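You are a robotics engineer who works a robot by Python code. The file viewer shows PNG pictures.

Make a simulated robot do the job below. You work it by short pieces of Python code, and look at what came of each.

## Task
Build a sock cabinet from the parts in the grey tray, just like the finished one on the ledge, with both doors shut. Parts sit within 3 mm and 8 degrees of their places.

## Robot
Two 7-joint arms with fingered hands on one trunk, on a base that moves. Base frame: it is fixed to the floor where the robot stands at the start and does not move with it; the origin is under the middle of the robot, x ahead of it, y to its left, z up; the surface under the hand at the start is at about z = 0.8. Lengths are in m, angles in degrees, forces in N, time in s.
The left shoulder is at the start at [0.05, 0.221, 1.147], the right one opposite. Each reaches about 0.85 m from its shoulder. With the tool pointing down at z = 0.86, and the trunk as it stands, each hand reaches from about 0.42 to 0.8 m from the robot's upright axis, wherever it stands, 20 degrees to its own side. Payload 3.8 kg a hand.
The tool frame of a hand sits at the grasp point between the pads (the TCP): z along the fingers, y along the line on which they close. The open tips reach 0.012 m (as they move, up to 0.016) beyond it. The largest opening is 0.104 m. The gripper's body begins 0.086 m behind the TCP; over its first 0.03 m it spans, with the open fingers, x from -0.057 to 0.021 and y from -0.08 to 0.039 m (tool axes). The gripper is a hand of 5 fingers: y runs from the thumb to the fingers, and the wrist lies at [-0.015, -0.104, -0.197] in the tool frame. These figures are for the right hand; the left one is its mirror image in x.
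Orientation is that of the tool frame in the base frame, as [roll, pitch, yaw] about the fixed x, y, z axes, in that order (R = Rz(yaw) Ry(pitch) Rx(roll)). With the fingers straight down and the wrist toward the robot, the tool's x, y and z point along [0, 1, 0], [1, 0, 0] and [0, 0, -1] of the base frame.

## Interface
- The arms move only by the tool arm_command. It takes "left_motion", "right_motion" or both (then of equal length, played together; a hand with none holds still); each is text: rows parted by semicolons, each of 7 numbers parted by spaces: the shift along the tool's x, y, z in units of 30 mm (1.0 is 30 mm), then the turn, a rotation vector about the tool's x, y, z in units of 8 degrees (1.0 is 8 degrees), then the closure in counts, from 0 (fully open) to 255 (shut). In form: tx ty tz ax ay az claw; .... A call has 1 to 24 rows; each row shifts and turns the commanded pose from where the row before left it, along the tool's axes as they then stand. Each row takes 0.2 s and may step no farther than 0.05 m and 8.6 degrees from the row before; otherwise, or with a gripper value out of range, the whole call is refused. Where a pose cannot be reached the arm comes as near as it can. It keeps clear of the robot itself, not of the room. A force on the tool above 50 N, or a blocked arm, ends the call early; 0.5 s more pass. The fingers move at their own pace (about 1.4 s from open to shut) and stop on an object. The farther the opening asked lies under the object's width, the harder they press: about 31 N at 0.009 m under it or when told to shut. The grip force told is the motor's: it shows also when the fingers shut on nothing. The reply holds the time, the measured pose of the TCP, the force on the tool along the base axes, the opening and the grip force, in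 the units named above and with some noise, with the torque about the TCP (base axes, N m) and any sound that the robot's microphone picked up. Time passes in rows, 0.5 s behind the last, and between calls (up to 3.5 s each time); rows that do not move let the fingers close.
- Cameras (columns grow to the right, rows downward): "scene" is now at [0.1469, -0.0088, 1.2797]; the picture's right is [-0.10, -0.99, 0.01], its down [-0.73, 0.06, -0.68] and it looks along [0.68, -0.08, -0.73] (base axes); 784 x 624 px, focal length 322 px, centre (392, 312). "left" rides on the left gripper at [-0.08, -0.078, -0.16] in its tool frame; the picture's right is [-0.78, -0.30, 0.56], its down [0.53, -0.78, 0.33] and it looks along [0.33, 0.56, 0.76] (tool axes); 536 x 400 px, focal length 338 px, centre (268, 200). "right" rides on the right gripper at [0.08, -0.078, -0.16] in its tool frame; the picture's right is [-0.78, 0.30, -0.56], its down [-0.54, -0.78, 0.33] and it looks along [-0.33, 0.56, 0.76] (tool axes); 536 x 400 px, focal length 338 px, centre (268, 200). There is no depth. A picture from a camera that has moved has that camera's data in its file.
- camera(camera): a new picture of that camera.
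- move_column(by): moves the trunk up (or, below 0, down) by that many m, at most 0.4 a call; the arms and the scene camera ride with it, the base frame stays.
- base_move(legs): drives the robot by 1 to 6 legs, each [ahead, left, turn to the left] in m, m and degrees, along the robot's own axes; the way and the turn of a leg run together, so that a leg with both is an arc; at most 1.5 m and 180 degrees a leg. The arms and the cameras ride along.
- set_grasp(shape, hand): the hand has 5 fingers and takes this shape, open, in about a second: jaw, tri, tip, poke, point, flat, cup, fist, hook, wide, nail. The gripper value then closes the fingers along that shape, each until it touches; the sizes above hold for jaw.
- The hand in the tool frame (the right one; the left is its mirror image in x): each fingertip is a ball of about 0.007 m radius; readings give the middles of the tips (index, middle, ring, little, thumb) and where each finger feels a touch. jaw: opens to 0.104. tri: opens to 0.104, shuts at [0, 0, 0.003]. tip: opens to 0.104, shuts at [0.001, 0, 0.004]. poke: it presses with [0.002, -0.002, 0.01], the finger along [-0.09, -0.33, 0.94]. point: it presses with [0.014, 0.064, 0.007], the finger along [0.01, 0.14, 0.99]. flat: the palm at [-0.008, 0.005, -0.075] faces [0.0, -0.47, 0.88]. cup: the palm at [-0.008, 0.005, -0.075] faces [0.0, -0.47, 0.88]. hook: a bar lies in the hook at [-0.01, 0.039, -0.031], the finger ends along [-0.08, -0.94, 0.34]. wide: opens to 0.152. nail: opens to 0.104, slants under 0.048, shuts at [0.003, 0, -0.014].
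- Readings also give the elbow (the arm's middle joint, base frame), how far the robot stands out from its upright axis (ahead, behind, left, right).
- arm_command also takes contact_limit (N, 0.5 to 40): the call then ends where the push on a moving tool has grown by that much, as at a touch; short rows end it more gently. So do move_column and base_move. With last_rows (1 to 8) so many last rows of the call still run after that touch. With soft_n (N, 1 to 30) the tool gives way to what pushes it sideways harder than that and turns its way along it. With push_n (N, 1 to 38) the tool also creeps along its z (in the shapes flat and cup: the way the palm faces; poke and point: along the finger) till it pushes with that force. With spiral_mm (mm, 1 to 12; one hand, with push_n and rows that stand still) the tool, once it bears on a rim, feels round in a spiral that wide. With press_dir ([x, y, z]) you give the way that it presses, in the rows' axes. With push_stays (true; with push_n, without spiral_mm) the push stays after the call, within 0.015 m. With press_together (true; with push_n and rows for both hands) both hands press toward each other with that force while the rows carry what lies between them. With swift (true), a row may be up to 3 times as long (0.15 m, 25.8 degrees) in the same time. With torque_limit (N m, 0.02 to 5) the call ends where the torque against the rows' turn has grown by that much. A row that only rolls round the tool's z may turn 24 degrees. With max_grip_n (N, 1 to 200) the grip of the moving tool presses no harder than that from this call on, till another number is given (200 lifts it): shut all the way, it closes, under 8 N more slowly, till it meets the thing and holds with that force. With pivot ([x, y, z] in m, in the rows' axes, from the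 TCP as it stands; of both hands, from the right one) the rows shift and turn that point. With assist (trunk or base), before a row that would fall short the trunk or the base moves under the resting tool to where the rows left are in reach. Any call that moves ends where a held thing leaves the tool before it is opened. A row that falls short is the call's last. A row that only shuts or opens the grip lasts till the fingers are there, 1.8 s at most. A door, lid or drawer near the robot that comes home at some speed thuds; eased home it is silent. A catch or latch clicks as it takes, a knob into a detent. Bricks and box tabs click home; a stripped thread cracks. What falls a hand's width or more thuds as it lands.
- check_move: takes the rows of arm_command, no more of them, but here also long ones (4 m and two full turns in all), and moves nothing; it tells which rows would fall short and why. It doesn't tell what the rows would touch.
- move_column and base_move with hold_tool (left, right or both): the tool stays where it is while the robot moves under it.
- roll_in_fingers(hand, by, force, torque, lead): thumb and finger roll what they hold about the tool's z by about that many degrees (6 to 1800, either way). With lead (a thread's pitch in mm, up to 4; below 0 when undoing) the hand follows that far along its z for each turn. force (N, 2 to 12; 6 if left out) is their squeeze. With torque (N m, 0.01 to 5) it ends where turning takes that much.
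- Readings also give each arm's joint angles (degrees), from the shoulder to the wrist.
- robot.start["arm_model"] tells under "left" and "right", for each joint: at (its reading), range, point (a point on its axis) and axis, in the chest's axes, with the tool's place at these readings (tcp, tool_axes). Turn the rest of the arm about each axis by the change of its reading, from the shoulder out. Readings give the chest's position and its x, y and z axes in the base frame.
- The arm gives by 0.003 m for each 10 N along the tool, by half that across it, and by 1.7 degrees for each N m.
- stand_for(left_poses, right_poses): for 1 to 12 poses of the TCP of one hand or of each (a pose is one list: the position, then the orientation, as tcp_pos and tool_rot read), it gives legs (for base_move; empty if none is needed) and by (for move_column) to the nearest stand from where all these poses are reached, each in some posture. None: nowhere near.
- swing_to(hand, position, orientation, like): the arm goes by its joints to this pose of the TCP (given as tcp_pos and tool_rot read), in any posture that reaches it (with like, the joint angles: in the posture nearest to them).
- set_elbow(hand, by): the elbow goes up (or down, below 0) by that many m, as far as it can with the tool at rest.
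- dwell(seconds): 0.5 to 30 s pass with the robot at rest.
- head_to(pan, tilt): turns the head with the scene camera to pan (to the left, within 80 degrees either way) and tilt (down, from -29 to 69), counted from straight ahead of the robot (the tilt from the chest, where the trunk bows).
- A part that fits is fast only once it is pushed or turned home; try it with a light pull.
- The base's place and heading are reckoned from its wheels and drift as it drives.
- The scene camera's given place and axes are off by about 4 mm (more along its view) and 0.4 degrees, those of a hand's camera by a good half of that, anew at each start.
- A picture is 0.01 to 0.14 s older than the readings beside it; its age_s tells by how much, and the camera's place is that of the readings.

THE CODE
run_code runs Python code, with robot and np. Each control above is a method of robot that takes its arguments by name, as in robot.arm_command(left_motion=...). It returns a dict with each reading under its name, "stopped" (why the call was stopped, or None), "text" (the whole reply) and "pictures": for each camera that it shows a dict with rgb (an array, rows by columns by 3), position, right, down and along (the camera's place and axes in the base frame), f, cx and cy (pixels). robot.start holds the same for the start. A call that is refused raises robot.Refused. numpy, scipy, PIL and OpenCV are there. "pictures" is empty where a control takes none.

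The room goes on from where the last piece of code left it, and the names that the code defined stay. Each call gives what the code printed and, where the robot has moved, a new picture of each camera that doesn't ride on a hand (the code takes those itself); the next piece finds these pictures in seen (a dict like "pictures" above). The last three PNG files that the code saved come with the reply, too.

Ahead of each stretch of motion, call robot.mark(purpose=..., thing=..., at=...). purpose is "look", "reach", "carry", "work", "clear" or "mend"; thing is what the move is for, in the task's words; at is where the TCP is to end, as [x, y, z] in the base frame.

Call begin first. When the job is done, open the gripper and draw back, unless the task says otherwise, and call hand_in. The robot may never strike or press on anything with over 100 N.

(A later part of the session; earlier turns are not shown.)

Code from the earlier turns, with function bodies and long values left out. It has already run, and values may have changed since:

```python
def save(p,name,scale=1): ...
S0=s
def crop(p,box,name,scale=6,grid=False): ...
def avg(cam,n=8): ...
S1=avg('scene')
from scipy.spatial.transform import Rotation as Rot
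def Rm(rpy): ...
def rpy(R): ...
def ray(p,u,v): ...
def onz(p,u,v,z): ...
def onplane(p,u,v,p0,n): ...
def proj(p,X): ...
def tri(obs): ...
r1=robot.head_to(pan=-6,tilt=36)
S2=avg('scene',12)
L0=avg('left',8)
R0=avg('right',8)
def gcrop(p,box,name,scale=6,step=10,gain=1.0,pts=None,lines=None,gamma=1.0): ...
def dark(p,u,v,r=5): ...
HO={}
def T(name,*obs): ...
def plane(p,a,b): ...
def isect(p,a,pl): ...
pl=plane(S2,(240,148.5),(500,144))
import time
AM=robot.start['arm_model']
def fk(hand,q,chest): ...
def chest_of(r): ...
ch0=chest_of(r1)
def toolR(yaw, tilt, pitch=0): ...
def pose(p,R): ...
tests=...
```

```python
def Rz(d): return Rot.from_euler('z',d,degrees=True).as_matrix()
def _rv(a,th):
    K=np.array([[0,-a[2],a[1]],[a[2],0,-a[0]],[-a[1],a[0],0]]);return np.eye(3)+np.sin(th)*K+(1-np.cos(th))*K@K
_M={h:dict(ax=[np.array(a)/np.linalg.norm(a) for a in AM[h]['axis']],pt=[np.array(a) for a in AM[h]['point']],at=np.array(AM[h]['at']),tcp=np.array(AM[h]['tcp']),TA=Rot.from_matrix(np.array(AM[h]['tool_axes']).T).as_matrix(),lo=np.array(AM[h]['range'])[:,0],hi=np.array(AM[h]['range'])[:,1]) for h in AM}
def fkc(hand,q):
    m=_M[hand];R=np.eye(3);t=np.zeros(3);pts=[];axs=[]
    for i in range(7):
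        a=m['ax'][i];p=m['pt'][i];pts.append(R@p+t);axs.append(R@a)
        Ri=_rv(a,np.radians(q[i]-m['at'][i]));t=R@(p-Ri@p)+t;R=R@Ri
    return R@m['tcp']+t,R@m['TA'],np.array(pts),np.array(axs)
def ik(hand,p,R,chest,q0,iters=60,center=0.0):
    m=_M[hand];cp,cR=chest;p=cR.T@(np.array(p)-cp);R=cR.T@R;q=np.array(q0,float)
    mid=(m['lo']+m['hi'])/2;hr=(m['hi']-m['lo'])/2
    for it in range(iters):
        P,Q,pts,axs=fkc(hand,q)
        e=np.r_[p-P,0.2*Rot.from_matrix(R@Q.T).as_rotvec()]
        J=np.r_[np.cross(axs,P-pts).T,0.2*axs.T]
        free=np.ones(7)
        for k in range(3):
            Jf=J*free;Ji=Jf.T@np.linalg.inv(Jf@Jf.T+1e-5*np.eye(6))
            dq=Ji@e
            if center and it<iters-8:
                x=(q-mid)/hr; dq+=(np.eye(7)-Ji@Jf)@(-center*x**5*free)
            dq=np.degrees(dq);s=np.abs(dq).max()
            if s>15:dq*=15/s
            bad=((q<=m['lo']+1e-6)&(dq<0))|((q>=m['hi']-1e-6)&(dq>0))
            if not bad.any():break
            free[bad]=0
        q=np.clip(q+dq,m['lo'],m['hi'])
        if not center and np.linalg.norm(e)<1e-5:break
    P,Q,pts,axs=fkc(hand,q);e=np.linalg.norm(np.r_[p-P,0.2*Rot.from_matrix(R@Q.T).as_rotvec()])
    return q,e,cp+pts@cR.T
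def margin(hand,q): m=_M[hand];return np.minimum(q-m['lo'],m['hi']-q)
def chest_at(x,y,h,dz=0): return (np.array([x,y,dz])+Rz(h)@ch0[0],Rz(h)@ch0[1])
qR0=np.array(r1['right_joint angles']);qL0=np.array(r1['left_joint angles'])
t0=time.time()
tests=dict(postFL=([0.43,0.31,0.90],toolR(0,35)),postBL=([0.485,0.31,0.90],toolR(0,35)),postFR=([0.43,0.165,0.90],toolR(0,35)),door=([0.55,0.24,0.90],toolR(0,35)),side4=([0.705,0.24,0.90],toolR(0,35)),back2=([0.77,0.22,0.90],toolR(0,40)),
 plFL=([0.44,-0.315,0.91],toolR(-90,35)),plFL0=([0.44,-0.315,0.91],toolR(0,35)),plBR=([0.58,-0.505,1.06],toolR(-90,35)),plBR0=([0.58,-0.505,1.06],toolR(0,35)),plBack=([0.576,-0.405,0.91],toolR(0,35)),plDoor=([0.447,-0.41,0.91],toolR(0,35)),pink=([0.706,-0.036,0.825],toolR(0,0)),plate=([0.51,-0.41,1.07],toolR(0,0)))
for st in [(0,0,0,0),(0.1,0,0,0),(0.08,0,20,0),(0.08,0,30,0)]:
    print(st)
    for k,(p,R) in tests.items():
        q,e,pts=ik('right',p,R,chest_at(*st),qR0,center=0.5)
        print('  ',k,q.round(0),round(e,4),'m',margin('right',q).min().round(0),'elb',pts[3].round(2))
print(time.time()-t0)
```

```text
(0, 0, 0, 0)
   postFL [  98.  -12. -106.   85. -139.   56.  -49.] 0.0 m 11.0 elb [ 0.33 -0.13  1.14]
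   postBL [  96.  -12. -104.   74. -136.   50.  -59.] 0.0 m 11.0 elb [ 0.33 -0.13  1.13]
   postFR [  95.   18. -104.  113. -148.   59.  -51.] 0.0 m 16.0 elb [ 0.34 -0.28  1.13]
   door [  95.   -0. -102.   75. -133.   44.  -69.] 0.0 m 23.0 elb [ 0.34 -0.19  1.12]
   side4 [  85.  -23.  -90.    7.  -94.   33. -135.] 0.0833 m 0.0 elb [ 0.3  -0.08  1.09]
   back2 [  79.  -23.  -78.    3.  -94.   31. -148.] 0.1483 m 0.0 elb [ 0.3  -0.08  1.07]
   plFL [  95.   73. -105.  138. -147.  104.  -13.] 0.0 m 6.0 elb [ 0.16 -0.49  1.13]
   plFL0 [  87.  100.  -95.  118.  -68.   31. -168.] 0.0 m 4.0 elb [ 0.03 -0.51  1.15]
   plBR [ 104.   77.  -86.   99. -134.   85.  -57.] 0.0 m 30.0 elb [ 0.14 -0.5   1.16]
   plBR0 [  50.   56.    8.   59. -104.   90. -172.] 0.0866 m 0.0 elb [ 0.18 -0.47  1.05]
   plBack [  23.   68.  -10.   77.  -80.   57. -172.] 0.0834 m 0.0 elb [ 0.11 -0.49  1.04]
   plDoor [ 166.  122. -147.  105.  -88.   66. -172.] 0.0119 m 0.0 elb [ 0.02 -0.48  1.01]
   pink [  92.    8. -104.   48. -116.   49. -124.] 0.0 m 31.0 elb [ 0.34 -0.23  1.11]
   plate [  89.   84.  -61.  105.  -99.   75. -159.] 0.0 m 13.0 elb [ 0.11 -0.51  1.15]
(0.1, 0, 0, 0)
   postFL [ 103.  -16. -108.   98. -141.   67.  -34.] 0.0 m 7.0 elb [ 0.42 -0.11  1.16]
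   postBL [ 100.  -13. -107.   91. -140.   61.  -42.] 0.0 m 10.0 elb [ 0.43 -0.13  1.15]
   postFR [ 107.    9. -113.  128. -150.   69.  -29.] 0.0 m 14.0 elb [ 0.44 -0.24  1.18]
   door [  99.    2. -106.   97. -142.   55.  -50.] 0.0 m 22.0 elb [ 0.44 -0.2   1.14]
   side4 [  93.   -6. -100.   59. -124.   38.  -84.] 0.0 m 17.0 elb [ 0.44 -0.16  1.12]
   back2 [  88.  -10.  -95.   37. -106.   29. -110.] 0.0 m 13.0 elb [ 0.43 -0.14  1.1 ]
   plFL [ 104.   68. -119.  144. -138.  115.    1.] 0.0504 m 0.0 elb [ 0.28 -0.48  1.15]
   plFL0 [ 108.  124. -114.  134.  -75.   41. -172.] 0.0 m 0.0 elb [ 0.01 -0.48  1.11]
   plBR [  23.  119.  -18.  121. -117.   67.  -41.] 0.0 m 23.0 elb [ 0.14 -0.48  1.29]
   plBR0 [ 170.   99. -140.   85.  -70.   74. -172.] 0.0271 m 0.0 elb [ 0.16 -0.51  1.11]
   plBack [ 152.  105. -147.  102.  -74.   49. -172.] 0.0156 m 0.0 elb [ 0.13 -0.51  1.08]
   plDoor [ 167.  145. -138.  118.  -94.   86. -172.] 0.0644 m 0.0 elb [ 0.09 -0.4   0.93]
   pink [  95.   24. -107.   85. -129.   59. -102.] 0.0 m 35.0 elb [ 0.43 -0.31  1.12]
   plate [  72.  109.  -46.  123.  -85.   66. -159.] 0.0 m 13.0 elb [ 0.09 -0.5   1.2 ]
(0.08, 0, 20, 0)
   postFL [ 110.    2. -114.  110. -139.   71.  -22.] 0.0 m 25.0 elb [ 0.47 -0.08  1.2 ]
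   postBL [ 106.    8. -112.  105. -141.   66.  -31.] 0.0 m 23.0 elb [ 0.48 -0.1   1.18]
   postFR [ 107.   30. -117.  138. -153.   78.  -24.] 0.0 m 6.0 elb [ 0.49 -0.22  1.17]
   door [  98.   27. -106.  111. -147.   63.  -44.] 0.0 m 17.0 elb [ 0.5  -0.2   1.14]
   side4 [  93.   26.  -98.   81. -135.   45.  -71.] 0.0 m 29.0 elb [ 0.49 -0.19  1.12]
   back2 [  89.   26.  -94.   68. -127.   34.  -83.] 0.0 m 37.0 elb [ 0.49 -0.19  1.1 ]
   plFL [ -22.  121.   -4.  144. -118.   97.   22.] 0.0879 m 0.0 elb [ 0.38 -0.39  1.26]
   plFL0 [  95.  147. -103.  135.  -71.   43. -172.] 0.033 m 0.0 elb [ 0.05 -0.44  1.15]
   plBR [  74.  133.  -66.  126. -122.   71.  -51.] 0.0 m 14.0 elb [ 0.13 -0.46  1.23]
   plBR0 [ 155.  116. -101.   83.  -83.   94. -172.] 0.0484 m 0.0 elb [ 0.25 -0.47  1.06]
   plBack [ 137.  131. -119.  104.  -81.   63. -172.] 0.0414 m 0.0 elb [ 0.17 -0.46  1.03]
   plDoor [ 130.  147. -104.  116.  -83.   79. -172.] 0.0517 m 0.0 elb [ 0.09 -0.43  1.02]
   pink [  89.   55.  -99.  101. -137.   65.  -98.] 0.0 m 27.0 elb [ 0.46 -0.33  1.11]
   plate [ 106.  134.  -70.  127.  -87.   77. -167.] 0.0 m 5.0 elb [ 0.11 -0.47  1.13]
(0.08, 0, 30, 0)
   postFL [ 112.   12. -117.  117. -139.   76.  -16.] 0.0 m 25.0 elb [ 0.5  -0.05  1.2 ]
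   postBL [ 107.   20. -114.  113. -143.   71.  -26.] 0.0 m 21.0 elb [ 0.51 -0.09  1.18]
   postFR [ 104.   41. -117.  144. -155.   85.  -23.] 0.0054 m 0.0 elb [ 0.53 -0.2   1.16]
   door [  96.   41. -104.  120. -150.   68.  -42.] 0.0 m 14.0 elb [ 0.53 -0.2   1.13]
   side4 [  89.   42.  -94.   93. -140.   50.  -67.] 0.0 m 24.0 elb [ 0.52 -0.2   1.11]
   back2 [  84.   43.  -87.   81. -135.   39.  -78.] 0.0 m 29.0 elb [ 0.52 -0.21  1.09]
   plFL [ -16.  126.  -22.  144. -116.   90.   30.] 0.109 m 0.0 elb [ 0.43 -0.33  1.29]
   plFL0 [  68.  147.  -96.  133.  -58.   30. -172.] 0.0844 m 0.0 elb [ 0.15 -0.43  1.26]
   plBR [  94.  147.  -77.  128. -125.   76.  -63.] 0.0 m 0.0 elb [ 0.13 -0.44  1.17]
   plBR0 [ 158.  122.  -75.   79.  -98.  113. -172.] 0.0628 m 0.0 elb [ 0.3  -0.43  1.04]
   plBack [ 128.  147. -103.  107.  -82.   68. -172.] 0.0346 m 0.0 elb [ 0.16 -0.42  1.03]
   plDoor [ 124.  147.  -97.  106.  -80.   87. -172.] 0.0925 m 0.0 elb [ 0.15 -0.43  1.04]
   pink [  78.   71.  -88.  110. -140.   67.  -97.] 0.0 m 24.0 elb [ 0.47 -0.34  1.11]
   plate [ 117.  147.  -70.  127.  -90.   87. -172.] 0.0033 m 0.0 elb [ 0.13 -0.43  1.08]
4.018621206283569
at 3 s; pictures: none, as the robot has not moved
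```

```python
for q in ([0,0,0,2,0,0,0],[-30,3,0,60,0,0,0],[-45,3,0,100,0,-30,0],[-40,5,-10,110,10,-70,10],[-20,5,-10,90,10,-70,10],[-50,5,-10,130,10,-80,10]):
    p,R,pts,axs=fk('left',q,ch0);print(q,'tcp',p,rpy(R).round(0),'elb',pts[3],'wr',pts[5],'cam',p+R@[-0.08,-0.078,-0.16])
# posts
tops=[(243.5,337.5),(211,339.5),(177.5,341.5),(143,343.5),(235,366.5),(199,369),(163,371.5),(124.5,374.5)]
for uv in tops: print(onz(S2,*uv,0.9245))
print('post front bottom',onz(S2,249,413.5,0.8155),onz(S2,262,412.5,0.8155))
print('post front top',onz(S2,229,376.5,0.9155),onz(S2,243.3,375.5,0.9155))
for uv in [(348.3,399.3),(373,397.3),(397.7,395.3),(422.3,393.3)]: print('cap',onz(S2,*uv,0.826))
for uv in [(321.3,311.5),(431.7,306),(448.3,366),(317,375.5)]: print('teal',onz(S2,*uv,0.843))
for uv in [(325.3,261.5),(418.5,257.3),(429.7,299),(322,304.7)]: print('pink',onz(S2,*uv,0.843))
```

```text
[0, 0, 0, 2, 0, 0, 0] tcp [-0.0845  0.2063  0.3158] [-137.    0.   90.] elb [0.0382 0.2214 0.8542] wr [-0.026   0.2212  0.5312] cam [-0.0321  0.1263  0.486 ]
[-30, 3, 0, 60, 0, 0, 0] tcp [0.0377 0.239  0.3665] [-165.   -2.   88.] elb [-0.1065  0.2366  0.8997] wr [-0.0115  0.2465  0.5846] cam [0.0014 0.153  0.5379]
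[-45, 3, 0, 100, 0, -30, 0] tcp [0.0838 0.2259 0.4815] [-160.   -2.   88.] elb [-0.1653  0.2366  0.9487] wr [0.0539 0.2351 0.703 ] cam [0.0621 0.1412 0.656 ]
[-40, 5, -10, 110, 10, -70, 10] tcp [0.0491 0.1181 0.5481] [-132.   11.   95.] elb [-0.1473  0.2417  0.9312] wr [0.1211 0.1792 0.7508] cam [0.1192 0.077  0.7255]
[-20, 5, -10, 90, 10, -70, 10] tcp [0.1359 0.1408 0.4875] [-133.    7.   94.] elb [-0.0614  0.2417  0.8767] wr [0.2073 0.1875 0.6942] cam [0.2042 0.0872 0.6622]
[-50, 5, -10, 130, 10, -80, 10] tcp [0.0416 0.1096 0.6398] [-132.   14.   94.] elb [-0.1818  0.2417  0.9687] wr [0.1145 0.1785 0.8397] cam [0.1114 0.0753 0.8188]
[0.4836 0.1694 0.9245]
[0.484  0.2154 0.9245]
[0.4844 0.262  0.9245]
[0.485  0.3094 0.9245]
[0.4312 0.1692 0.9245]
[0.4315 0.2159 0.9245]
[0.4318 0.2618 0.9245]
[0.4315 0.3098 0.9245]
post front bottom [0.4222 0.18   0.8155] [0.422  0.1602 0.8155]
post front top [0.422  0.1777 0.9155] [0.4219 0.159  0.9155]
cap [0.426  0.0245 0.826 ]
cap [ 0.4258 -0.0149  0.826 ]
cap [ 0.4256 -0.0547  0.826 ]
cap [ 0.4254 -0.095   0.826 ]
teal [0.6151 0.0744 0.843 ]
teal [ 0.6114 -0.1452  0.843 ]
teal [ 0.4627 -0.1445  0.843 ]
teal [0.4643 0.0736 0.843 ]
pink [0.7841 0.0738 0.843 ]
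pink [ 0.7828 -0.1467  0.843 ]
pink [ 0.6326 -0.1452  0.843 ]
pink [0.6348 0.074  0.843 ]
at 3 s; pictures: none, as the robot has not moved
```

```python
OBS=dict(table=([0.363,-0.54,0.0],[0.82,0.34,0.803]),wallL=([-1,0.358,0],[1,0.5,3]),wallB=([0.815,-3,0],[1,1,3]),
 ledge=([0.628,-1.2,1.12],[0.82,0.36,1.142]),poster=([0.642,-1.2,1.14],[0.82,0.36,1.46]),
 posts=([0.42,0.157,0.8],[0.496,0.322,0.926]),rack=([0.535,0.14,0.8],[0.775,0.33,0.925]),plates=([0.46,-0.147,0.8],[0.785,0.076,0.845]),caps=([0.41,-0.11,0.8],[0.44,0.04,0.83]),
 cab=([0.428,-0.526,0.8],[0.594,-0.294,0.826]))
def boxd(P,b):
    lo,hi=np.array(b[0]),np.array(b[1]);d=np.maximum(lo-P,P-hi)
    return np.linalg.norm(np.maximum(d,0),axis=-1)+np.minimum(d.max(-1),0)
def hand_spheres(hand,op=0.104):
    h=op/2+0.007;S=[]
    for x,z in ((0.006,0.004),(-0.011,0.004),(-0.028,0),(-0.043,-0.015)):
        tip=np.array([x,h,z]);pip=np.array([x*1.1,0.03+0.6*(h-0.007),-0.04+min(z,0)*0.5]);mcp=np.array([x*1.1,0.024,-0.085])
        for t in (0,0.5,1): S.append([*(tip+(pip-tip)*t),0.008+0.002*t])
        for t in (0.5,1): S.append([*(pip+(mcp-pip)*t),0.012])
    tip=np.array([0,-h,0.003]);b=np.array([0,-0.055,-0.085])
    for t in (0,0.25,0.5,0.75,1): S.append([*(tip+(b-tip)*t),0.008+0.012*t])
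    for x in (-0.035,0.0):
        for y,z in ((0.0,-0.105),(-0.03,-0.12),(-0.05,-0.135)): S.append([x,y,z,0.026])
    S+=[[-0.015,-0.071,-0.153,0.04],[0.08,-0.08,-0.17,0.028],[0.04,-0.08,-0.17,0.015]]
    S=np.array(S)
    if hand=='left': S[:,0]*=-1
    return S
def arm_spheres(hand,q,chest,op=0.104):
    P,Q,pts,axs=fkc(hand,q);S=hand_spheres(hand,op)
    out=[np.c_[P+S[:,:3]@Q.T,S[:,3]]]
    L=[[*(pts[5]+axs[5]*t),0.038] for t in (-0.025,0,0.025)]
    L+=[[*(pts[3]+(pts[5]-pts[3])*t),0.045] for t in np.linspace(0.15,0.85,6)]+[[*pts[3],0.06]]
    L+=[[*(pts[1]+(pts[3]-pts[1])*t),0.055] for t in np.linspace(0,0.8,4)]
    A=np.r_[out[0],np.array(L)];A[:,:3]=chest[0]+A[:,:3]@chest[1].T
    return A
def clear(A,skip=(),obs=None):
    obs=obs or OBS
    o={k:float((boxd(A[:,:3],b)-A[:,3]).min()) for k,b in obs.items() if k not in skip}
    return o
def jpath(hand,qs,chest,n=20,op=0.104):
    best={}
    for a,b in zip(qs[:-1],qs[1:]):
        for t in np.linspace(0,1,n):
            for k,v in clear(arm_spheres(hand,np.array(a)*(1-t)+np.array(b)*t,chest,op)).items(): best[k]=min(best.get(k,9),v)
    return {k:round(v,3) for k,v in best.items() if v<0.08}
print(jpath('left',[qL0,qL0],ch0,2))
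for via,end in [([-50,5,0,142,0,30,0],[-55,5,0,130,0,-60,0]),([-55,5,0,142,0,50,0],[-55,5,0,130,0,-60,0]),([-25,5,0,142,0,15,0],[-60,5,0,140,0,-60,0]),([-60,5,0,142,0,70,0],[-60,5,0,130,0,-50,0])]:
    print(via,jpath('left',[qL0,via],ch0),jpath('left',[via,end],ch0))
    for q in (via,end):
        p,R,pts,axs=fk('left',q,ch0);print('    tcp',p,rpy(R).round(0),'elb',pts[3],'wr',pts[5], 'xmax',(lambda A:(A[:,0]+A[:,3]).max())(arm_spheres('left',np.array(q),ch0)))
print(robot.check_move(left_motion="0 -3 0 0 0 0 0; 0 -2 0 -3 0 0 0"))
```

```text
{'wallL': 0.021, 'ledge': 0.038, 'poster': 0.059, 'posts': 0.072, 'rack': 0.072}
[-50, 5, 0, 142, 0, 30, 0] {'table': 0.03, 'wallL': 0.021, 'ledge': 0.038, 'poster': 0.059, 'posts': -0.043, 'rack': -0.015} {'table': -0.013, 'wallL': 0.051, 'posts': 0.021}
    tcp [0.3549 0.1924 0.9598] [103.  -3.  86.] elb [-0.1812  0.2468  0.9686] wr [0.141  0.2258 0.9039] xmax 0.3808785573113967
    tcp [0.0843 0.225  0.6099] [-150.   -2.   86.] elb [-0.1959  0.2468  0.9895] wr [0.0935 0.2304 0.8332] xmax 0.17444243745366309
[-55, 5, 0, 142, 0, 50, 0] {'table': 0.044, 'wallL': 0.021, 'ledge': 0.038, 'poster': 0.059, 'posts': -0.041, 'rack': -0.006} {'table': -0.001, 'wallL': 0.051, 'posts': 0.041}
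    tcp [0.3111 0.1916 1.0069] [88. -2. 86.] elb [-0.1959  0.2468  0.9895] wr [0.1194 0.2258 0.8969] xmax 0.32415567067074347
    tcp [0.0843 0.225  0.6099] [-150.   -2.   86.] elb [-0.1959  0.2468  0.9895] wr [0.0935 0.2304 0.8332] xmax 0.17444243745366309
[-25, 5, 0, 142, 0, 15, 0] {'wallL': 0.021, 'ledge': 0.038, 'poster': 0.059, 'posts': 0.013, 'rack': -0.006} {'table': -0.031, 'wallL': 0.051, 'posts': -0.034, 'rack': 0.072}
    tcp [0.4368 0.1945 1.0571] [93. -4. 87.] elb [-0.084   0.2468  0.8876] wr [0.2354 0.2258 0.9651] xmax 0.452447139586548
    tcp [0.103  0.218  0.6579] [-155.   -2.   85.] elb [-0.2087  0.2468  1.0115] wr [0.093  0.2265 0.8812] xmax 0.19215143393838974
[-60, 5, 0, 142, 0, 70, 0] {'table': 0.057, 'wallL': 0.021, 'ledge': 0.038, 'poster': 0.059, 'posts': -0.035, 'rack': -0.014} {'table': 0.022, 'wallL': 0.051, 'posts': 0.068}
    tcp [0.2537 0.1931 1.0483] [73. -2. 85.] elb [-0.2087  0.2468  1.0115] wr [0.0973 0.2258 0.8918] xmax 0.28172614390632267
    tcp [0.076  0.2219 0.6074] [-155.   -2.   85.] elb [-0.2087  0.2468  1.0115] wr [0.066  0.2304 0.8307] xmax 0.16513492964242488
{'stopped': None, 'text': 'left hand would fall short: row 2 (row 2: joint 4 at its end (1 is at the shoulder); short by 0.031 m and 12.0 degrees; the last pose is in reach with the trunk moved by 0.15 m; with assist the robot looks for a place from which the rows are in reach)\nleft fingertips at the last pose, as now bent (base frame): [[0.466, 0.195, 1.03], [0.467, 0.212, 1.029], [0.466, 0.229, 1.033], [0.456, 0.244, 1.049], [0.358, 0.201, 0.983]]', 'left hand would fall short': 'row 2 (row 2: joint 4 at its end (1 is at the shoulder); short by 0.031 m and 12.0 degrees; the last pose is in reach with the trunk moved by 0.15 m; with assist the robot looks for a place from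 which the rows are in reach)', 'left fingertips at the last pose, as now bent (base frame)': [[0.466, 0.195, 1.03], [0.467, 0.212, 1.029], [0.466, 0.229, 1.033], [0.456, 0.244, 1.049], [0.358, 0.201, 0.983]], 'pictures': {}}
at 3 s; pictures: scene
```

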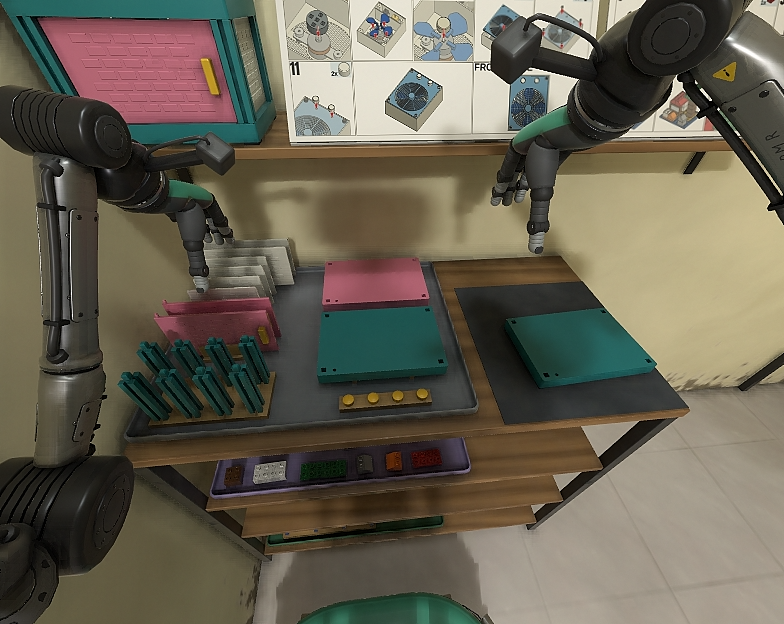

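```python
rng=np.random.default_rng(0)
def score(qs):
    d=jpath('left',qs,ch0,n=10)
    return min([v for k,v in d.items() if k not in('wallL','ledge','poster')]+[0.08]+[d.get('wallL',1)+0.03,d.get('ledge',1)+0.02])
end=[-58,5,0,128,0,-50,0]
best=[]
for a in (-64,-50,-30,-10,10,30):
  for w in (-30,0,30,60,90,110):
    via=[a,5,0,142,0,w,0]
    best.append((round(score([qL0,via]),3),round(score([via,end]),3),via))
for b in sorted(best,key=lambda b:-min(b[:2]))[:6]:print(b)
for v1,v2 in [([0,6,0,142,0,10,0],[-62,5,0,142,0,60,0]),([5,6,0,142,0,0,0],[-62,5,0,142,0,55,0])]:
    print(jpath('left',[qL0,v1],ch0),jpath('left',[v1,v2],ch0),jpath('left',[v2,end],ch0))
    print(fk('left',v1,ch0)[0],fk('left',v2,ch0)[0])
```

```text
(0.016, 0.007, [-50, 5, 0, 142, 0, 110, 0])
(0.003, 0.003, [-30, 5, 0, 142, 0, 110, 0])
(-0.004, 0.017, [-50, 5, 0, 142, 0, 90, 0])
(-0.001, -0.01, [-10, 5, 0, 142, 0, 90, 0])
(0.027, -0.012, [-30, 5, 0, 142, 0, 60, 0])
(0.001, -0.013, [-10, 5, 0, 142, 0, 110, 0])
{'wallL': 0.021, 'ledge': -0.018, 'poster': -0.001, 'posts': 0.068, 'rack': 0.061} {'wallL': 0.046, 'posts': 0.08} {'table': 0.022, 'wallL': 0.051, 'posts': 0.071}
[0.453  0.1933 1.2153] [0.2739 0.192  1.0105]
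{'wallL': 0.021, 'ledge': -0.019, 'poster': -0.005, 'posts': 0.07, 'rack': 0.065} {'wallL': 0.046, 'posts': 0.062} {'table': 0.022, 'wallL': 0.051, 'posts': 0.071}
[0.473  0.196  1.2227] [0.2837 0.1917 0.9937]
at 3 s; pictures: none, as the robot has not moved
```

```python
best=[]
for a in (-30,-35,-40,-45,-50):
  for w in (60,70,80,90):
    via=[a,5,0,143,0,w,0]
    s1=score([qL0,via])
    if s1<0.012: continue
    for end in ([-65,5,0,143,0,-60,0],[-65,5,0,130,0,-30,0],[-65,5,0,110,0,0,0],[-65,5,0,143,0,10,0],[-65,5,0,143,0,75,0]):
        best.append((round(s1,3),round(score([via,end]),3),via,end))
for b in sorted(best,key=lambda b:-min(b[:2]))[:14]:print(b)
print(jpath('left',[qL0,[-30,5,0,143,0,60,0]],ch0,n=40),jpath('left',[qL0,[-25,5,0,143,0,45,0]],ch0,n=40))
print(fk('left',[-65,5,0,143,0,75,0],ch0)[0])
```

```text
(0.034, 0.054, [-30, 5, 0, 143, 0, 70, 0], [-65, 5, 0, 143, 0, 10, 0])
(0.034, 0.08, [-30, 5, 0, 143, 0, 70, 0], [-65, 5, 0, 143, 0, 75, 0])
(0.031, 0.032, [-35, 5, 0, 143, 0, 80, 0], [-65, 5, 0, 110, 0, 0, 0])
(0.031, 0.054, [-35, 5, 0, 143, 0, 80, 0], [-65, 5, 0, 143, 0, 10, 0])
(0.031, 0.08, [-35, 5, 0, 143, 0, 80, 0], [-65, 5, 0, 143, 0, 75, 0])
(0.029, 0.052, [-30, 5, 0, 143, 0, 60, 0], [-65, 5, 0, 143, 0, 10, 0])
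(0.029, 0.08, [-30, 5, 0, 143, 0, 60, 0], [-65, 5, 0, 143, 0, 75, 0])
(0.027, 0.031, [-35, 5, 0, 143, 0, 90, 0], [-65, 5, 0, 110, 0, 0, 0])
(0.027, 0.054, [-35, 5, 0, 143, 0, 90, 0], [-65, 5, 0, 143, 0, 10, 0])
(0.027, 0.08, [-35, 5, 0, 143, 0, 90, 0], [-65, 5, 0, 143, 0, 75, 0])
(0.026, 0.042, [-40, 5, 0, 143, 0, 90, 0], [-65, 5, 0, 110, 0, 0, 0])
(0.026, 0.054, [-40, 5, 0, 143, 0, 90, 0], [-65, 5, 0, 143, 0, 10, 0])
(0.026, 0.08, [-40, 5, 0, 143, 0, 90, 0], [-65, 5, 0, 143, 0, 75, 0])
(0.024, 0.029, [-35, 5, 0, 143, 0, 70, 0], [-65, 5, 0, 110, 0, 0, 0])
{'wallL': 0.021, 'ledge': 0.023, 'poster': 0.048, 'posts': 0.057, 'rack': 0.028} {'wallL': 0.021, 'ledge': 0.023, 'poster': 0.048, 'posts': 0.056, 'rack': 0.029}
[0.2309 0.1936 1.0532]
at 3 s; pictures: none, as the robot has not moved
```

```python
via=[-32,5,0,141,0,72,0];end=[-62,5,0,108,0,0,0]
print(jpath('left',[qL0,via,end],ch0,n=40))
def brief(r,h='right'):
    print('t',r['time_s'],'stop',r['stopped'],'|',h,r[h+'_tcp_pos'],r[h+'_tool_rot'],'F',r[h+'_ft_force'],'w',r[h+'_grip_width'],'g',r[h+'_grip_force'],'q',r[h+'_joint angles'])
pe,Re,_,_=fk('left',end,ch0)
robot.mark(purpose="clear",thing="left arm away from the parts in the grey tray",at=[float(x) for x in pe])
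p,R,_,_=fk('left',via,ch0)
r=robot.swing_to(hand='left',position=[float(x) for x in p],orientation=[float(x) for x in rpy(R)],like=via);brief(r,'left');print(r['left_elbow'])
if r['stopped'] is None and np.abs(np.array(r['left_joint angles'])-via).max()<12:
    r=robot.swing_to(hand='left',position=[float(x) for x in pe],orientation=[float(x) for x in rpy(Re)],like=end)
print(r['text'])
```

```text
{'table': 0.004, 'wallL': 0.021, 'ledge': 0.021, 'poster': 0.045, 'posts': 0.04, 'rack': 0.028}
Traceback (most recent call last):
  File "code15", line 9, in <module>
    r=robot.swing_to(hand='left',position=[float(x) for x in p],orientation=[float(x) for x in rpy(R)],like=via);brief(r,'left');print(r['left_elbow'])
Refused: it found no way there; nothing moved
at 3 s; pictures: scene
```

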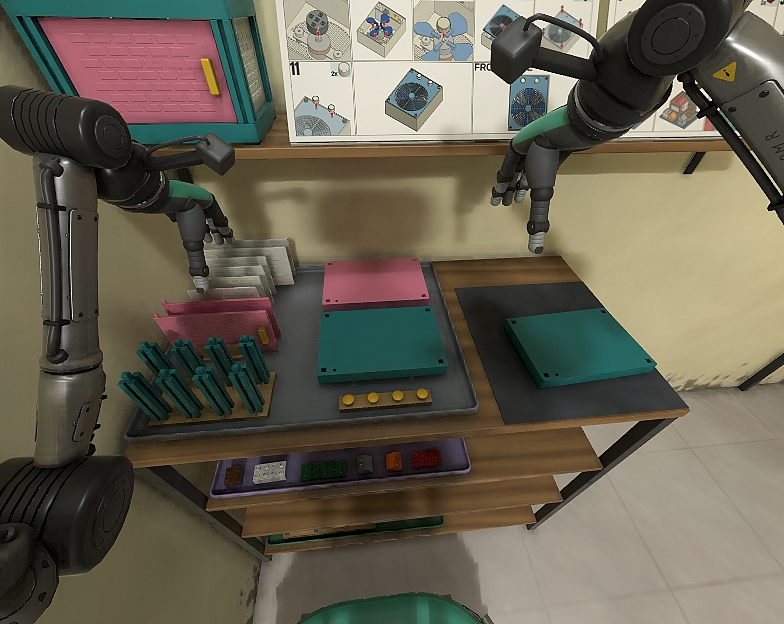

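```python
from scipy.spatial.transform import Slerp
LAST={'r':r1}
def cur(h='right',r=None):
    r=r or LAST['r'];return np.array(r[h+'_tcp_pos']),Rm(r[h+'_tool_rot'])
def rows_from(p0,R0_,poses,claws):
    out=[];p,R=np.array(p0),R0_
    if np.isscalar(claws): claws=[claws]*len(poses)
    for (pn,Rn),c in zip(poses,claws):
        t=R.T@(np.array(pn)-p)/0.03;a=np.degrees(Rot.from_matrix(R.T@Rn).as_rotvec())/8
        out.append(' '.join('%.4f'%x for x in (*t,*a))+' %d'%int(round(c)));p,R=np.array(pn),Rn
    return '; '.join(out)
def chk(h,poses,claw=0,start=None):
    p0,R0_=start or cur(h)
    o=robot.check_move(**{h+'_motion':rows_from(p0,R0_,poses,claw)});return o['text'].split('\n')[0]
def jposes(h,qs,chest,n):
    out=[]
    for a,b in zip(qs[:-1],qs[1:]):
        for t in np.linspace(0,1,n+1)[1:]:
            p,R,_,_=fk(h,np.array(a)*(1-t)+np.array(b)*t,chest);out.append((p,R))
    return out
for via in ([-32,5,0,141,0,72,0],[-32,10,0,138,0,40,0],[-10,10,0,138,0,0,0]):
    ps=jposes('left',[qL0,via],ch0,12);print(np.array([p for p,R in ps]).T);print(chk('left',ps))
    print(robot.stand_for(left_poses=[pose(*ps[-1])])['text'])
for end in ([-62,5,0,108,0,0,0],[-55,10,0,130,0,-50,0],[-40,10,0,100,0,-30,0],[-60,10,0,140,0,60,0],[-60,10,0,140,0,10,0]):
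    p,R,_,_=fk('left',end,ch0);print(end,p,robot.stand_for(left_poses=[pose(p,R)])['text'])
```

```text
[[0.5887 0.6076 0.6169 0.6159 0.6045 0.5826 0.5505 0.509  0.4591 0.4021 0.3395 0.2733]
 [0.1892 0.1791 0.1717 0.1673 0.1661 0.1677 0.1715 0.1765 0.182  0.187  0.191  0.1936]
 [0.9963 0.9925 0.9965 1.0071 1.0228 1.0421 1.0635 1.0853 1.1063 1.1249 1.1401 1.1509]]
every row is in reach
legs: []
by: 0.0
[[0.5813 0.5953 0.6027 0.6034 0.5974 0.5846 0.5653 0.5397 0.5083 0.4715 0.4299 0.3843]
 [0.1948 0.1895 0.1856 0.183  0.1815 0.181  0.1811 0.1814 0.1817 0.1818 0.1813 0.1804]
 [0.9883 0.9734 0.9639 0.9596 0.9601 0.9651 0.974  0.9864 1.0014 1.0187 1.0374 1.057 ]]
every row is in reach
legs: []
by: 0.0
[[0.576  0.5877 0.5957 0.5999 0.6003 0.5966 0.589  0.5775 0.562  0.5428 0.5201 0.494 ]
 [0.1974 0.1945 0.1925 0.1914 0.1912 0.1915 0.1923 0.1932 0.1942 0.1948 0.1948 0.1941]
 [0.9977 0.9903 0.9865 0.9862 0.989  0.9949 1.0034 1.0142 1.0271 1.0417 1.0576 1.0743]]
every row is in reach
legs: []
by: 0.0
[-62, 5, 0, 108, 0, 0, 0] [0.0708 0.2225 0.5475] legs: []
by: 0.0
[-55, 10, 0, 130, 0, -50, 0] [0.1236 0.2373 0.612 ] legs: []
by: 0.0
[-40, 10, 0, 100, 0, -30, 0] [0.1442 0.2713 0.4892] legs: []
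by: 0.0
[-60, 10, 0, 140, 0, 60, 0] [0.2757 0.179  1.0001] legs: []
by: 0.0
[-60, 10, 0, 140, 0, 10, 0] [0.302  0.187  0.8135] legs: []
by: 0.0
at 3 s; pictures: scene
```

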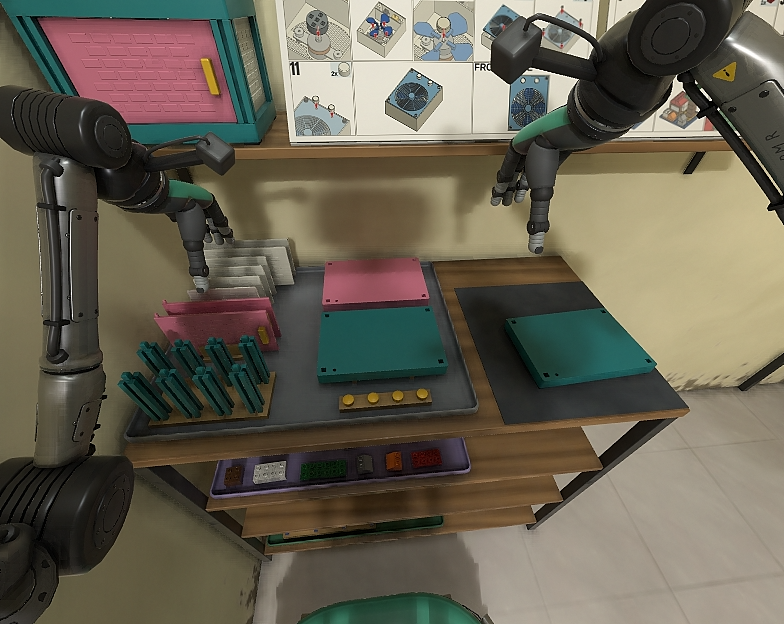

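```python
def dense(wps,vmax=0.04,amax=7.5,blend=0.0,ease=True,nmin=1):
    """wps: list of (p,R) incl. start. Returns row poses along a rounded path with eased ends."""
    P=[];Q=[]
    for (a,Ra),(b,Rb) in zip(wps[:-1],wps[1:]):
        a=np.array(a,float);b=np.array(b,float)
        ang=np.degrees(np.linalg.norm(Rot.from_matrix(Ra.T@Rb).as_rotvec()))
        n=max(1,int(np.ceil(20*max(np.linalg.norm(b-a)/vmax,ang/amax))))
        sl=Slerp([0,1],Rot.from_matrix(np.array([Ra,Rb])))
        ts=np.arange(n)/n;P+=list(a+(b-a)*ts[:,None]);Q+=list(sl(ts).as_quat())
    P.append(np.array(wps[-1][0],float));Q.append(Rot.from_matrix(wps[-1][1]).as_quat())
    P=np.array(P);Q=np.array(Q)
    for i in range(1,len(Q)):
        if Q[i]@Q[i-1]<0:Q[i]*=-1
    k=int(20*max(blend,1.0 if ease else 0))
    if k>1:
        from scipy.ndimage import uniform_filter1d
        P=uniform_filter1d(np.r_[[P[0]]*k,P,[P[-1]]*k],k,axis=0,mode='nearest')[k//2:len(P)+2*k-k//2+1]
        Q=uniform_filter1d(np.r_[[Q[0]]*k,Q,[Q[-1]]*k],k,axis=0,mode='nearest')[k//2:len(Q)+2*k-k//2+1]
    n=max(nmin,int(np.ceil((len(P)-1)/20)))
    idx=np.linspace(0,len(P)-1,n+1)[1:];ii=np.arange(len(P))
    Pn=np.stack([np.interp(idx,ii,P[:,j]) for j in range(3)],1);Qn=np.stack([np.interp(idx,ii,Q[:,j]) for j in range(4)],1)
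    out=[(p,Rot.from_quat(q).as_matrix()) for p,q in zip(Pn,Qn)]
    out[-1]=(np.array(wps[-1][0],float),wps[-1][1])
    return out
def simpath(h,poses,q0,chest,op=0.104,skip=(),verbose=False,center=0.0,obs=None):
    q=np.array(q0,float);best={};em=0;mm=999
    for p,R in poses:
        q,e,pts=ik(h,p,R,chest,q,iters=20,center=center);em=max(em,e);mm=min(mm,margin(h,q).min())
        c=clear(arm_spheres(h,q,chest,op),skip,obs)
        if verbose: print(p.round(3),q.round(0),round(e,4),pts[3].round(3),{k:round(v,3) for k,v in c.items() if v<0.04})
        for k,v in c.items(): best[k]=min(best.get(k,9),v)
    return {k:round(v,3) for k,v in best.items() if v<0.05},'err',round(em,4),'margin',round(mm),q.round(0)
def fkp(h,q,ch=None): p,R,_,_=fk(h,q,ch or ch0);return p,R
A=cur('left');B=fkp('left',[-5,8,0,138,0,-15,0]);C=fkp('left',[-60,8,0,140,0,50,0]);C2=fkp('left',[-62,8,0,130,0,15,0]);D=fkp('left',[-58,8,0,122,0,-30,0])
ps=dense([A,B,C,C2,D],vmax=0.045,amax=8,blend=2)
print(len(ps));print(simpath('left',ps,qL0,ch0,verbose=True))
print(chk('left',ps[1::2]))
```

```text
29
[0.56  0.201 1.009] [  47.   12.   -8.  111.   13. -109.   12.] 0.0 [0.254 0.278 0.944] {'wallL': 0.02, 'ledge': 0.04}
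[0.556 0.202 1.013] [  44.   13.   -8.  116.   12. -105.   12.] 0.0 [0.24  0.283 0.932] {'wallL': 0.015, 'ledge': 0.04}
[0.552 0.202 1.019] [ 38.  14.  -7. 123.  10. -98.  12.] 0.0 [0.218 0.289 0.916] {'wallL': 0.009, 'ledge': 0.038}
[0.547 0.202 1.024] [ 32.  15.  -7. 129.   9. -90.  12.] 0.0 [0.192 0.295 0.901] {'wallL': 0.003, 'ledge': 0.04}
[0.542 0.202 1.03 ] [ 26.  16.  -6. 133.   7. -81.  12.] 0.0 [0.163 0.301 0.888] {'wallL': -0.003}
[0.538 0.202 1.035] [ 19.  17.  -5. 137.   4. -71.  12.] 0.0 [0.132 0.305 0.878] {'wallL': -0.007}
[0.533 0.203 1.041] [ 12.  17.  -4. 139.   1. -59.  12.] 0.0 [0.099 0.307 0.871] {'wallL': -0.009}
[0.528 0.203 1.046] [  6.  17.  -3. 141.  -3. -46.  13.] 0.0 [0.068 0.305 0.867] {'wallL': -0.007}
[0.524 0.203 1.052] [  0.  16.  -2. 140.  -7. -33.  14.] 0.0 [0.041 0.299 0.864] {'wallL': -0.001}
[0.515 0.203 1.055] [ -5.  13.  -1. 140. -10. -20.  14.] 0.0 [0.015 0.287 0.864] {'wallL': 0.011}
[0.489 0.201 1.047] [-13.  10.  -0. 141. -13.  -9.  14.] 0.0 [-0.026  0.273  0.869] {'wallL': 0.025}
[0.449 0.197 1.031] [-24.   7.   1. 144. -14.   2.  14.] 0.0 [-0.081  0.257  0.887] {'posts': 0.039}
[0.409 0.194 1.014] [-35.   5.   1. 144.  -8.  16.   8.] 0.0039 [-0.128  0.248  0.916] {'posts': 0.024}
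[0.368 0.19  0.997] [-46.   6.   1. 144.  -3.  28.   4.] 0.0025 [-0.167  0.25   0.952] {}
[0.328 0.187 0.979] [-55.   5.   1. 143.  -3.  40.   3.] 0.0 [-0.195  0.249  0.988] {}
[0.299 0.185 0.955] [-60.   5.   1. 140.  -3.  47.   3.] 0.0 [-0.209  0.249  1.013] {}
[0.287 0.187 0.92 ] [-63.   5.   1. 138.  -4.  46.   3.] 0.0 [-0.216  0.25   1.026] {}
[0.28  0.189 0.882] [-65.   6.   1. 137.  -4.  41.   3.] 0.0 [-0.219  0.25   1.033] {}
[0.274 0.192 0.843] [-65.   6.   1. 135.  -4.  35.   3.] 0.0 [-0.22   0.251  1.036] {}
[0.267 0.194 0.805] [-65.   6.   1. 133.  -4.  28.   4.] 0.0 [-0.219  0.253  1.034] {}
[0.26  0.197 0.767] [-64.   6.   1. 132.  -4.  21.   4.] 0.0 [-0.216  0.255  1.028] {}
[0.248 0.2   0.733] [-63.   7.   1. 131.  -5.  14.   4.] 0.0 [-0.215  0.257  1.027] {}
[0.227 0.205 0.706] [-64.   7.   1. 130.  -5.   7.   4.] 0.0 [-0.216  0.259  1.031] {'wallL': 0.039}
[0.204 0.21  0.681] [-65.   8.   1. 130.  -4.  -0.   5.] 0.0 [-0.217  0.262  1.034] {'wallL': 0.036}
[0.182 0.215 0.655] [-64.   9.   0. 129.  -4.  -8.   5.] 0.0 [-0.216  0.265  1.032] {'wallL': 0.033}
[0.159 0.22  0.63 ] [-63.   9.   0. 128.  -4. -15.   5.] 0.0 [-0.213  0.269  1.026] {'wallL': 0.029}
[0.136 0.225 0.604] [-61.  10.  -1. 125.  -3. -23.   5.] 0.0 [-0.207  0.272  1.016] {'wallL': 0.026}
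[0.12  0.229 0.586] [-59.  11.  -1. 123.  -3. -28.   5.] 0.0 [-0.202  0.274  1.007] {'wallL': 0.024}
[0.114 0.23  0.58 ] [-58.  11.  -1. 122.  -3. -30.   5.] 0.0 [-0.2    0.275  1.004] {'wallL': 0.023}
({'table': 0.048, 'wallL': -0.009, 'ledge': 0.038, 'posts': 0.024}, 'err', np.float64(0.0039), 'margin', 0, array([-58.,  11.,  -1., 122.,  -3., -30.,   5.]))
left hand would fall short: row 7, 8 (row 7: joint 4 at its end (1 is at the shoulder); short by 0.087 m and 5.0 degrees; another posture of the arm reaches the last pose; with assist the robot looks for a place from which the rows are in reach)
at 3 s; pictures: scene
```

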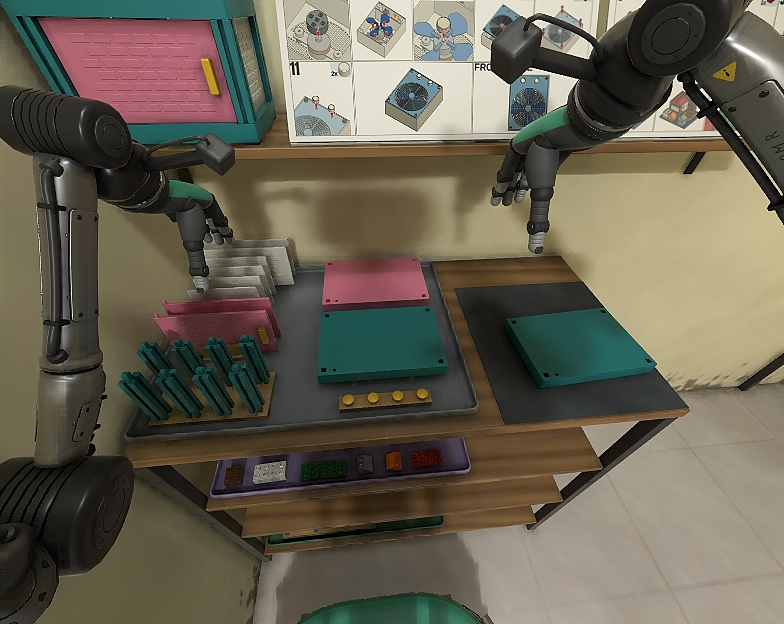

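```python
def sc(qs):
    d=jpath('left',qs,ch0,n=14);d.pop('wallL',0);return min(list(d.values())+[0.08])
res=[]
for a in (20,10,0,-10):
    for w in (-70,-55,-40,-25,-10):
        v=[a,7,0,139,0,w,0];s=sc([qL0,v])
        if s<0.03: continue
        for b in (-35,-50,-60):
            for w2 in (40,60,80):
                v2=[b,7,0,139,0,w2,0];res.append((round(s,3),round(sc([v,v2]),3),v,v2))
res.sort(key=lambda b:-min(b[:2])+b[3][0]*1e-4)
for b in res[:14]: print(b)
for v2 in ([-50,7,0,139,0,80,0],[-60,7,0,139,0,80,0],[-60,7,0,139,0,60,0]):
    for e in ([-63,7,0,139,0,-60,0],[-63,7,0,125,0,-30,0],[-63,7,0,105,0,10,0]):
        print(v2,e,sc([v2,e]),fkp('left',e)[0])
```

```text
(0.038, 0.054, [10, 7, 0, 139, 0, -55, 0], [-50, 7, 0, 139, 0, 80, 0])
(0.038, 0.046, [10, 7, 0, 139, 0, -55, 0], [-35, 7, 0, 139, 0, 40, 0])
(0.038, 0.053, [10, 7, 0, 139, 0, -55, 0], [-35, 7, 0, 139, 0, 60, 0])
(0.038, 0.051, [10, 7, 0, 139, 0, -55, 0], [-35, 7, 0, 139, 0, 80, 0])
(0.031, 0.047, [0, 7, 0, 139, 0, -25, 0], [-60, 7, 0, 139, 0, 80, 0])
(0.031, 0.041, [0, 7, 0, 139, 0, -25, 0], [-50, 7, 0, 139, 0, 60, 0])
(0.031, 0.068, [0, 7, 0, 139, 0, -25, 0], [-50, 7, 0, 139, 0, 80, 0])
(0.031, 0.057, [0, 7, 0, 139, 0, -25, 0], [-35, 7, 0, 139, 0, 40, 0])
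(0.031, 0.068, [0, 7, 0, 139, 0, -25, 0], [-35, 7, 0, 139, 0, 60, 0])
(0.031, 0.068, [0, 7, 0, 139, 0, -25, 0], [-35, 7, 0, 139, 0, 80, 0])
(0.038, 0.027, [10, 7, 0, 139, 0, -55, 0], [-60, 7, 0, 139, 0, 80, 0])
(0.038, 0.026, [10, 7, 0, 139, 0, -55, 0], [-50, 7, 0, 139, 0, 60, 0])
(0.031, 0.009, [0, 7, 0, 139, 0, -25, 0], [-60, 7, 0, 139, 0, 60, 0])
(0.031, -0.002, [0, 7, 0, 139, 0, -25, 0], [-50, 7, 0, 139, 0, 40, 0])
[-50, 7, 0, 139, 0, 80, 0] [-63, 7, 0, 139, 0, -60, 0] 0.015 [0.0709 0.2236 0.6507]
[-50, 7, 0, 139, 0, 80, 0] [-63, 7, 0, 125, 0, -30, 0] 0.024 [0.0874 0.2241 0.5918]
[-50, 7, 0, 139, 0, 80, 0] [-63, 7, 0, 105, 0, 10, 0] 0.056 [0.0688 0.2278 0.5528]
[-60, 7, 0, 139, 0, 80, 0] [-63, 7, 0, 139, 0, -60, 0] 0.023 [0.0709 0.2236 0.6507]
[-60, 7, 0, 139, 0, 80, 0] [-63, 7, 0, 125, 0, -30, 0] 0.038 [0.0874 0.2241 0.5918]
[-60, 7, 0, 139, 0, 80, 0] [-63, 7, 0, 105, 0, 10, 0] 0.076 [0.0688 0.2278 0.5528]
[-60, 7, 0, 139, 0, 60, 0] [-63, 7, 0, 139, 0, -60, 0] 0.022 [0.0709 0.2236 0.6507]
[-60, 7, 0, 139, 0, 60, 0] [-63, 7, 0, 125, 0, -30, 0] 0.034 [0.0874 0.2241 0.5918]
[-60, 7, 0, 139, 0, 60, 0] [-63, 7, 0, 105, 0, 10, 0] 0.064 [0.0688 0.2278 0.5528]
at 3 s; pictures: none, as the robot has not moved
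```

```python
chain=[[10,7,0,139,0,-55,0],[-48,7,0,139,0,76,0],[-60,7,0,102,0,8,0]]
print(jpath('left',[qL0]+chain,ch0,n=40))
pe,Re=fkp('left',chain[-1])
robot.mark(purpose="clear",thing="left arm away from the parts in the grey tray",at=[float(x) for x in pe])
for v in chain:
    p,R=fkp('left',v)
    try: r=robot.swing_to(hand='left',position=[float(x) for x in p],orientation=[float(x) for x in rpy(R)],like=v)
    except robot.Refused as e: print('refused',v,e);break
    LAST['r']=r;brief(r,'left');print(r['left_elbow'])
    if r['stopped'] is not None or np.abs(np.array(r['left_joint angles'])-v).max()>12: break
```

```text
{'table': 0.039, 'wallL': 0.021, 'ledge': 0.038, 'poster': 0.059, 'posts': 0.044, 'rack': 0.042}
t 4.1 stop stopped (left hand): the arm was blocked (forearm on something outside); the commanded pose is now the measured one | left [0.5733, 0.2216, 1.0159] [173.3, -2.3, 96.2] F [-0.5, 0.3, 0.3] w 0.1036 g 0.0 q [47.5, 17.2, -10.9, 111.7, 10.7, -105.4, 18.2]
[0.2497, 0.3026, 0.948]
at 4 s; pictures: scene
```

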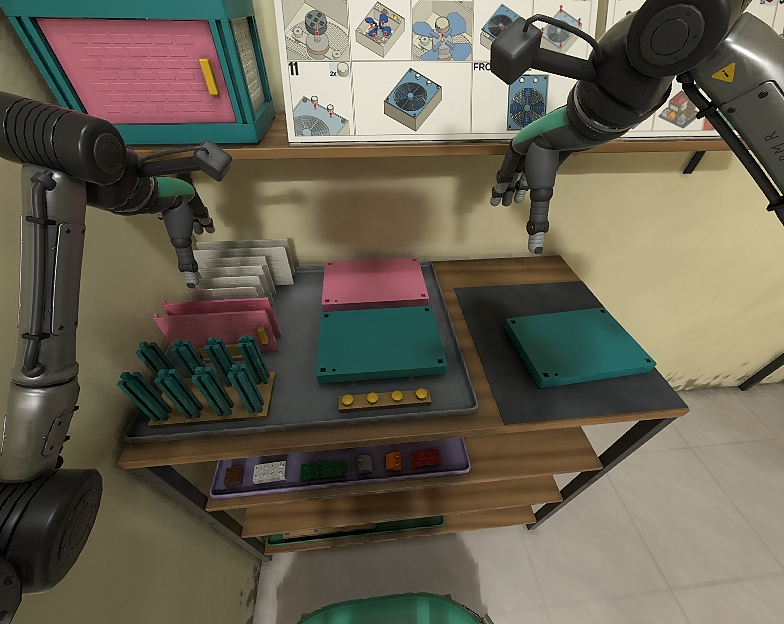

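```python
robot.mark(purpose="mend",thing="left arm off the wall",at=[0.573,-0.03,1.016])
r=robot.base_move(legs=[[0,-0.25,0]]);LAST['r']=r;print(r['text'])
SB=avg('scene',12);LB=avg('left',6);RB=avg('right',6)
save(LB,'l.png',2);save(RB,'r.png',2)
```

```text
time_s: 6.5
left_tcp_pos: [0.5726, -0.0241, 1.0162]
left_tool_rot: [173.4, -2.3, 96.2]
left_ft_force: [-0.2, -0.1, 0.4]
left_ft_torque: [0.02, 0.0, 0.01]
left_grip_width: 0.1036
left_grip_force: 0.0
left_shape: jaw
left_fingertips: [[-0.005, 0.0583, 0.0033], [0.0106, 0.0593, 0.0032], [0.0286, 0.06, -0.0007], [0.0437, 0.0569, -0.0192], [-0.0001, -0.059, 0.002]]
left_joint angles: [47.5, 17.2, -10.9, 111.8, 10.8, -105.5, 18.1]
left_elbow: [0.2519, 0.0562, 0.9501]
right_tcp_pos: [0.5027, -0.4556, 1.0889]
right_tool_rot: [-179.9, 0.0, 90.1]
right_ft_force: [0.1, -0.1, -0.4]
right_ft_torque: [0.03, 0.01, -0.02]
right_grip_width: 0.1037
right_grip_force: 0.0
right_shape: jaw
right_fingertips: [[0.0065, 0.0577, 0.0032], [-0.0112, 0.0588, 0.0044], [-0.0289, 0.0593, 0.0003], [-0.0432, 0.0565, -0.0191], [0.0002, -0.0589, 0.0014]]
right_joint angles: [76.0, 51.7, -39.0, 117.5, -119.7, 103.0, -133.4]
right_elbow: [0.2448, -0.6861, 1.0948]
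the left forearm leant on something, up to 8 N
trunk travel left (down, up): [-0.225, 0.231]
robot x, y, heading: [0.004, -0.2475, -0.1]
stands out: [0.643, 0.323, 0.366, 0.519]
chest position: [0.0129, -0.2491, 1.1514]
chest axes: [[0.99, 0.0017, -0.1411], [-0.0016, 1.0, 0.0012], [0.1411, -0.001, 0.99]]
head pan, tilt: [-6.1, 36.0]
stops so far: 1
at 6 s; pictures: scene, l.png, r.png
```

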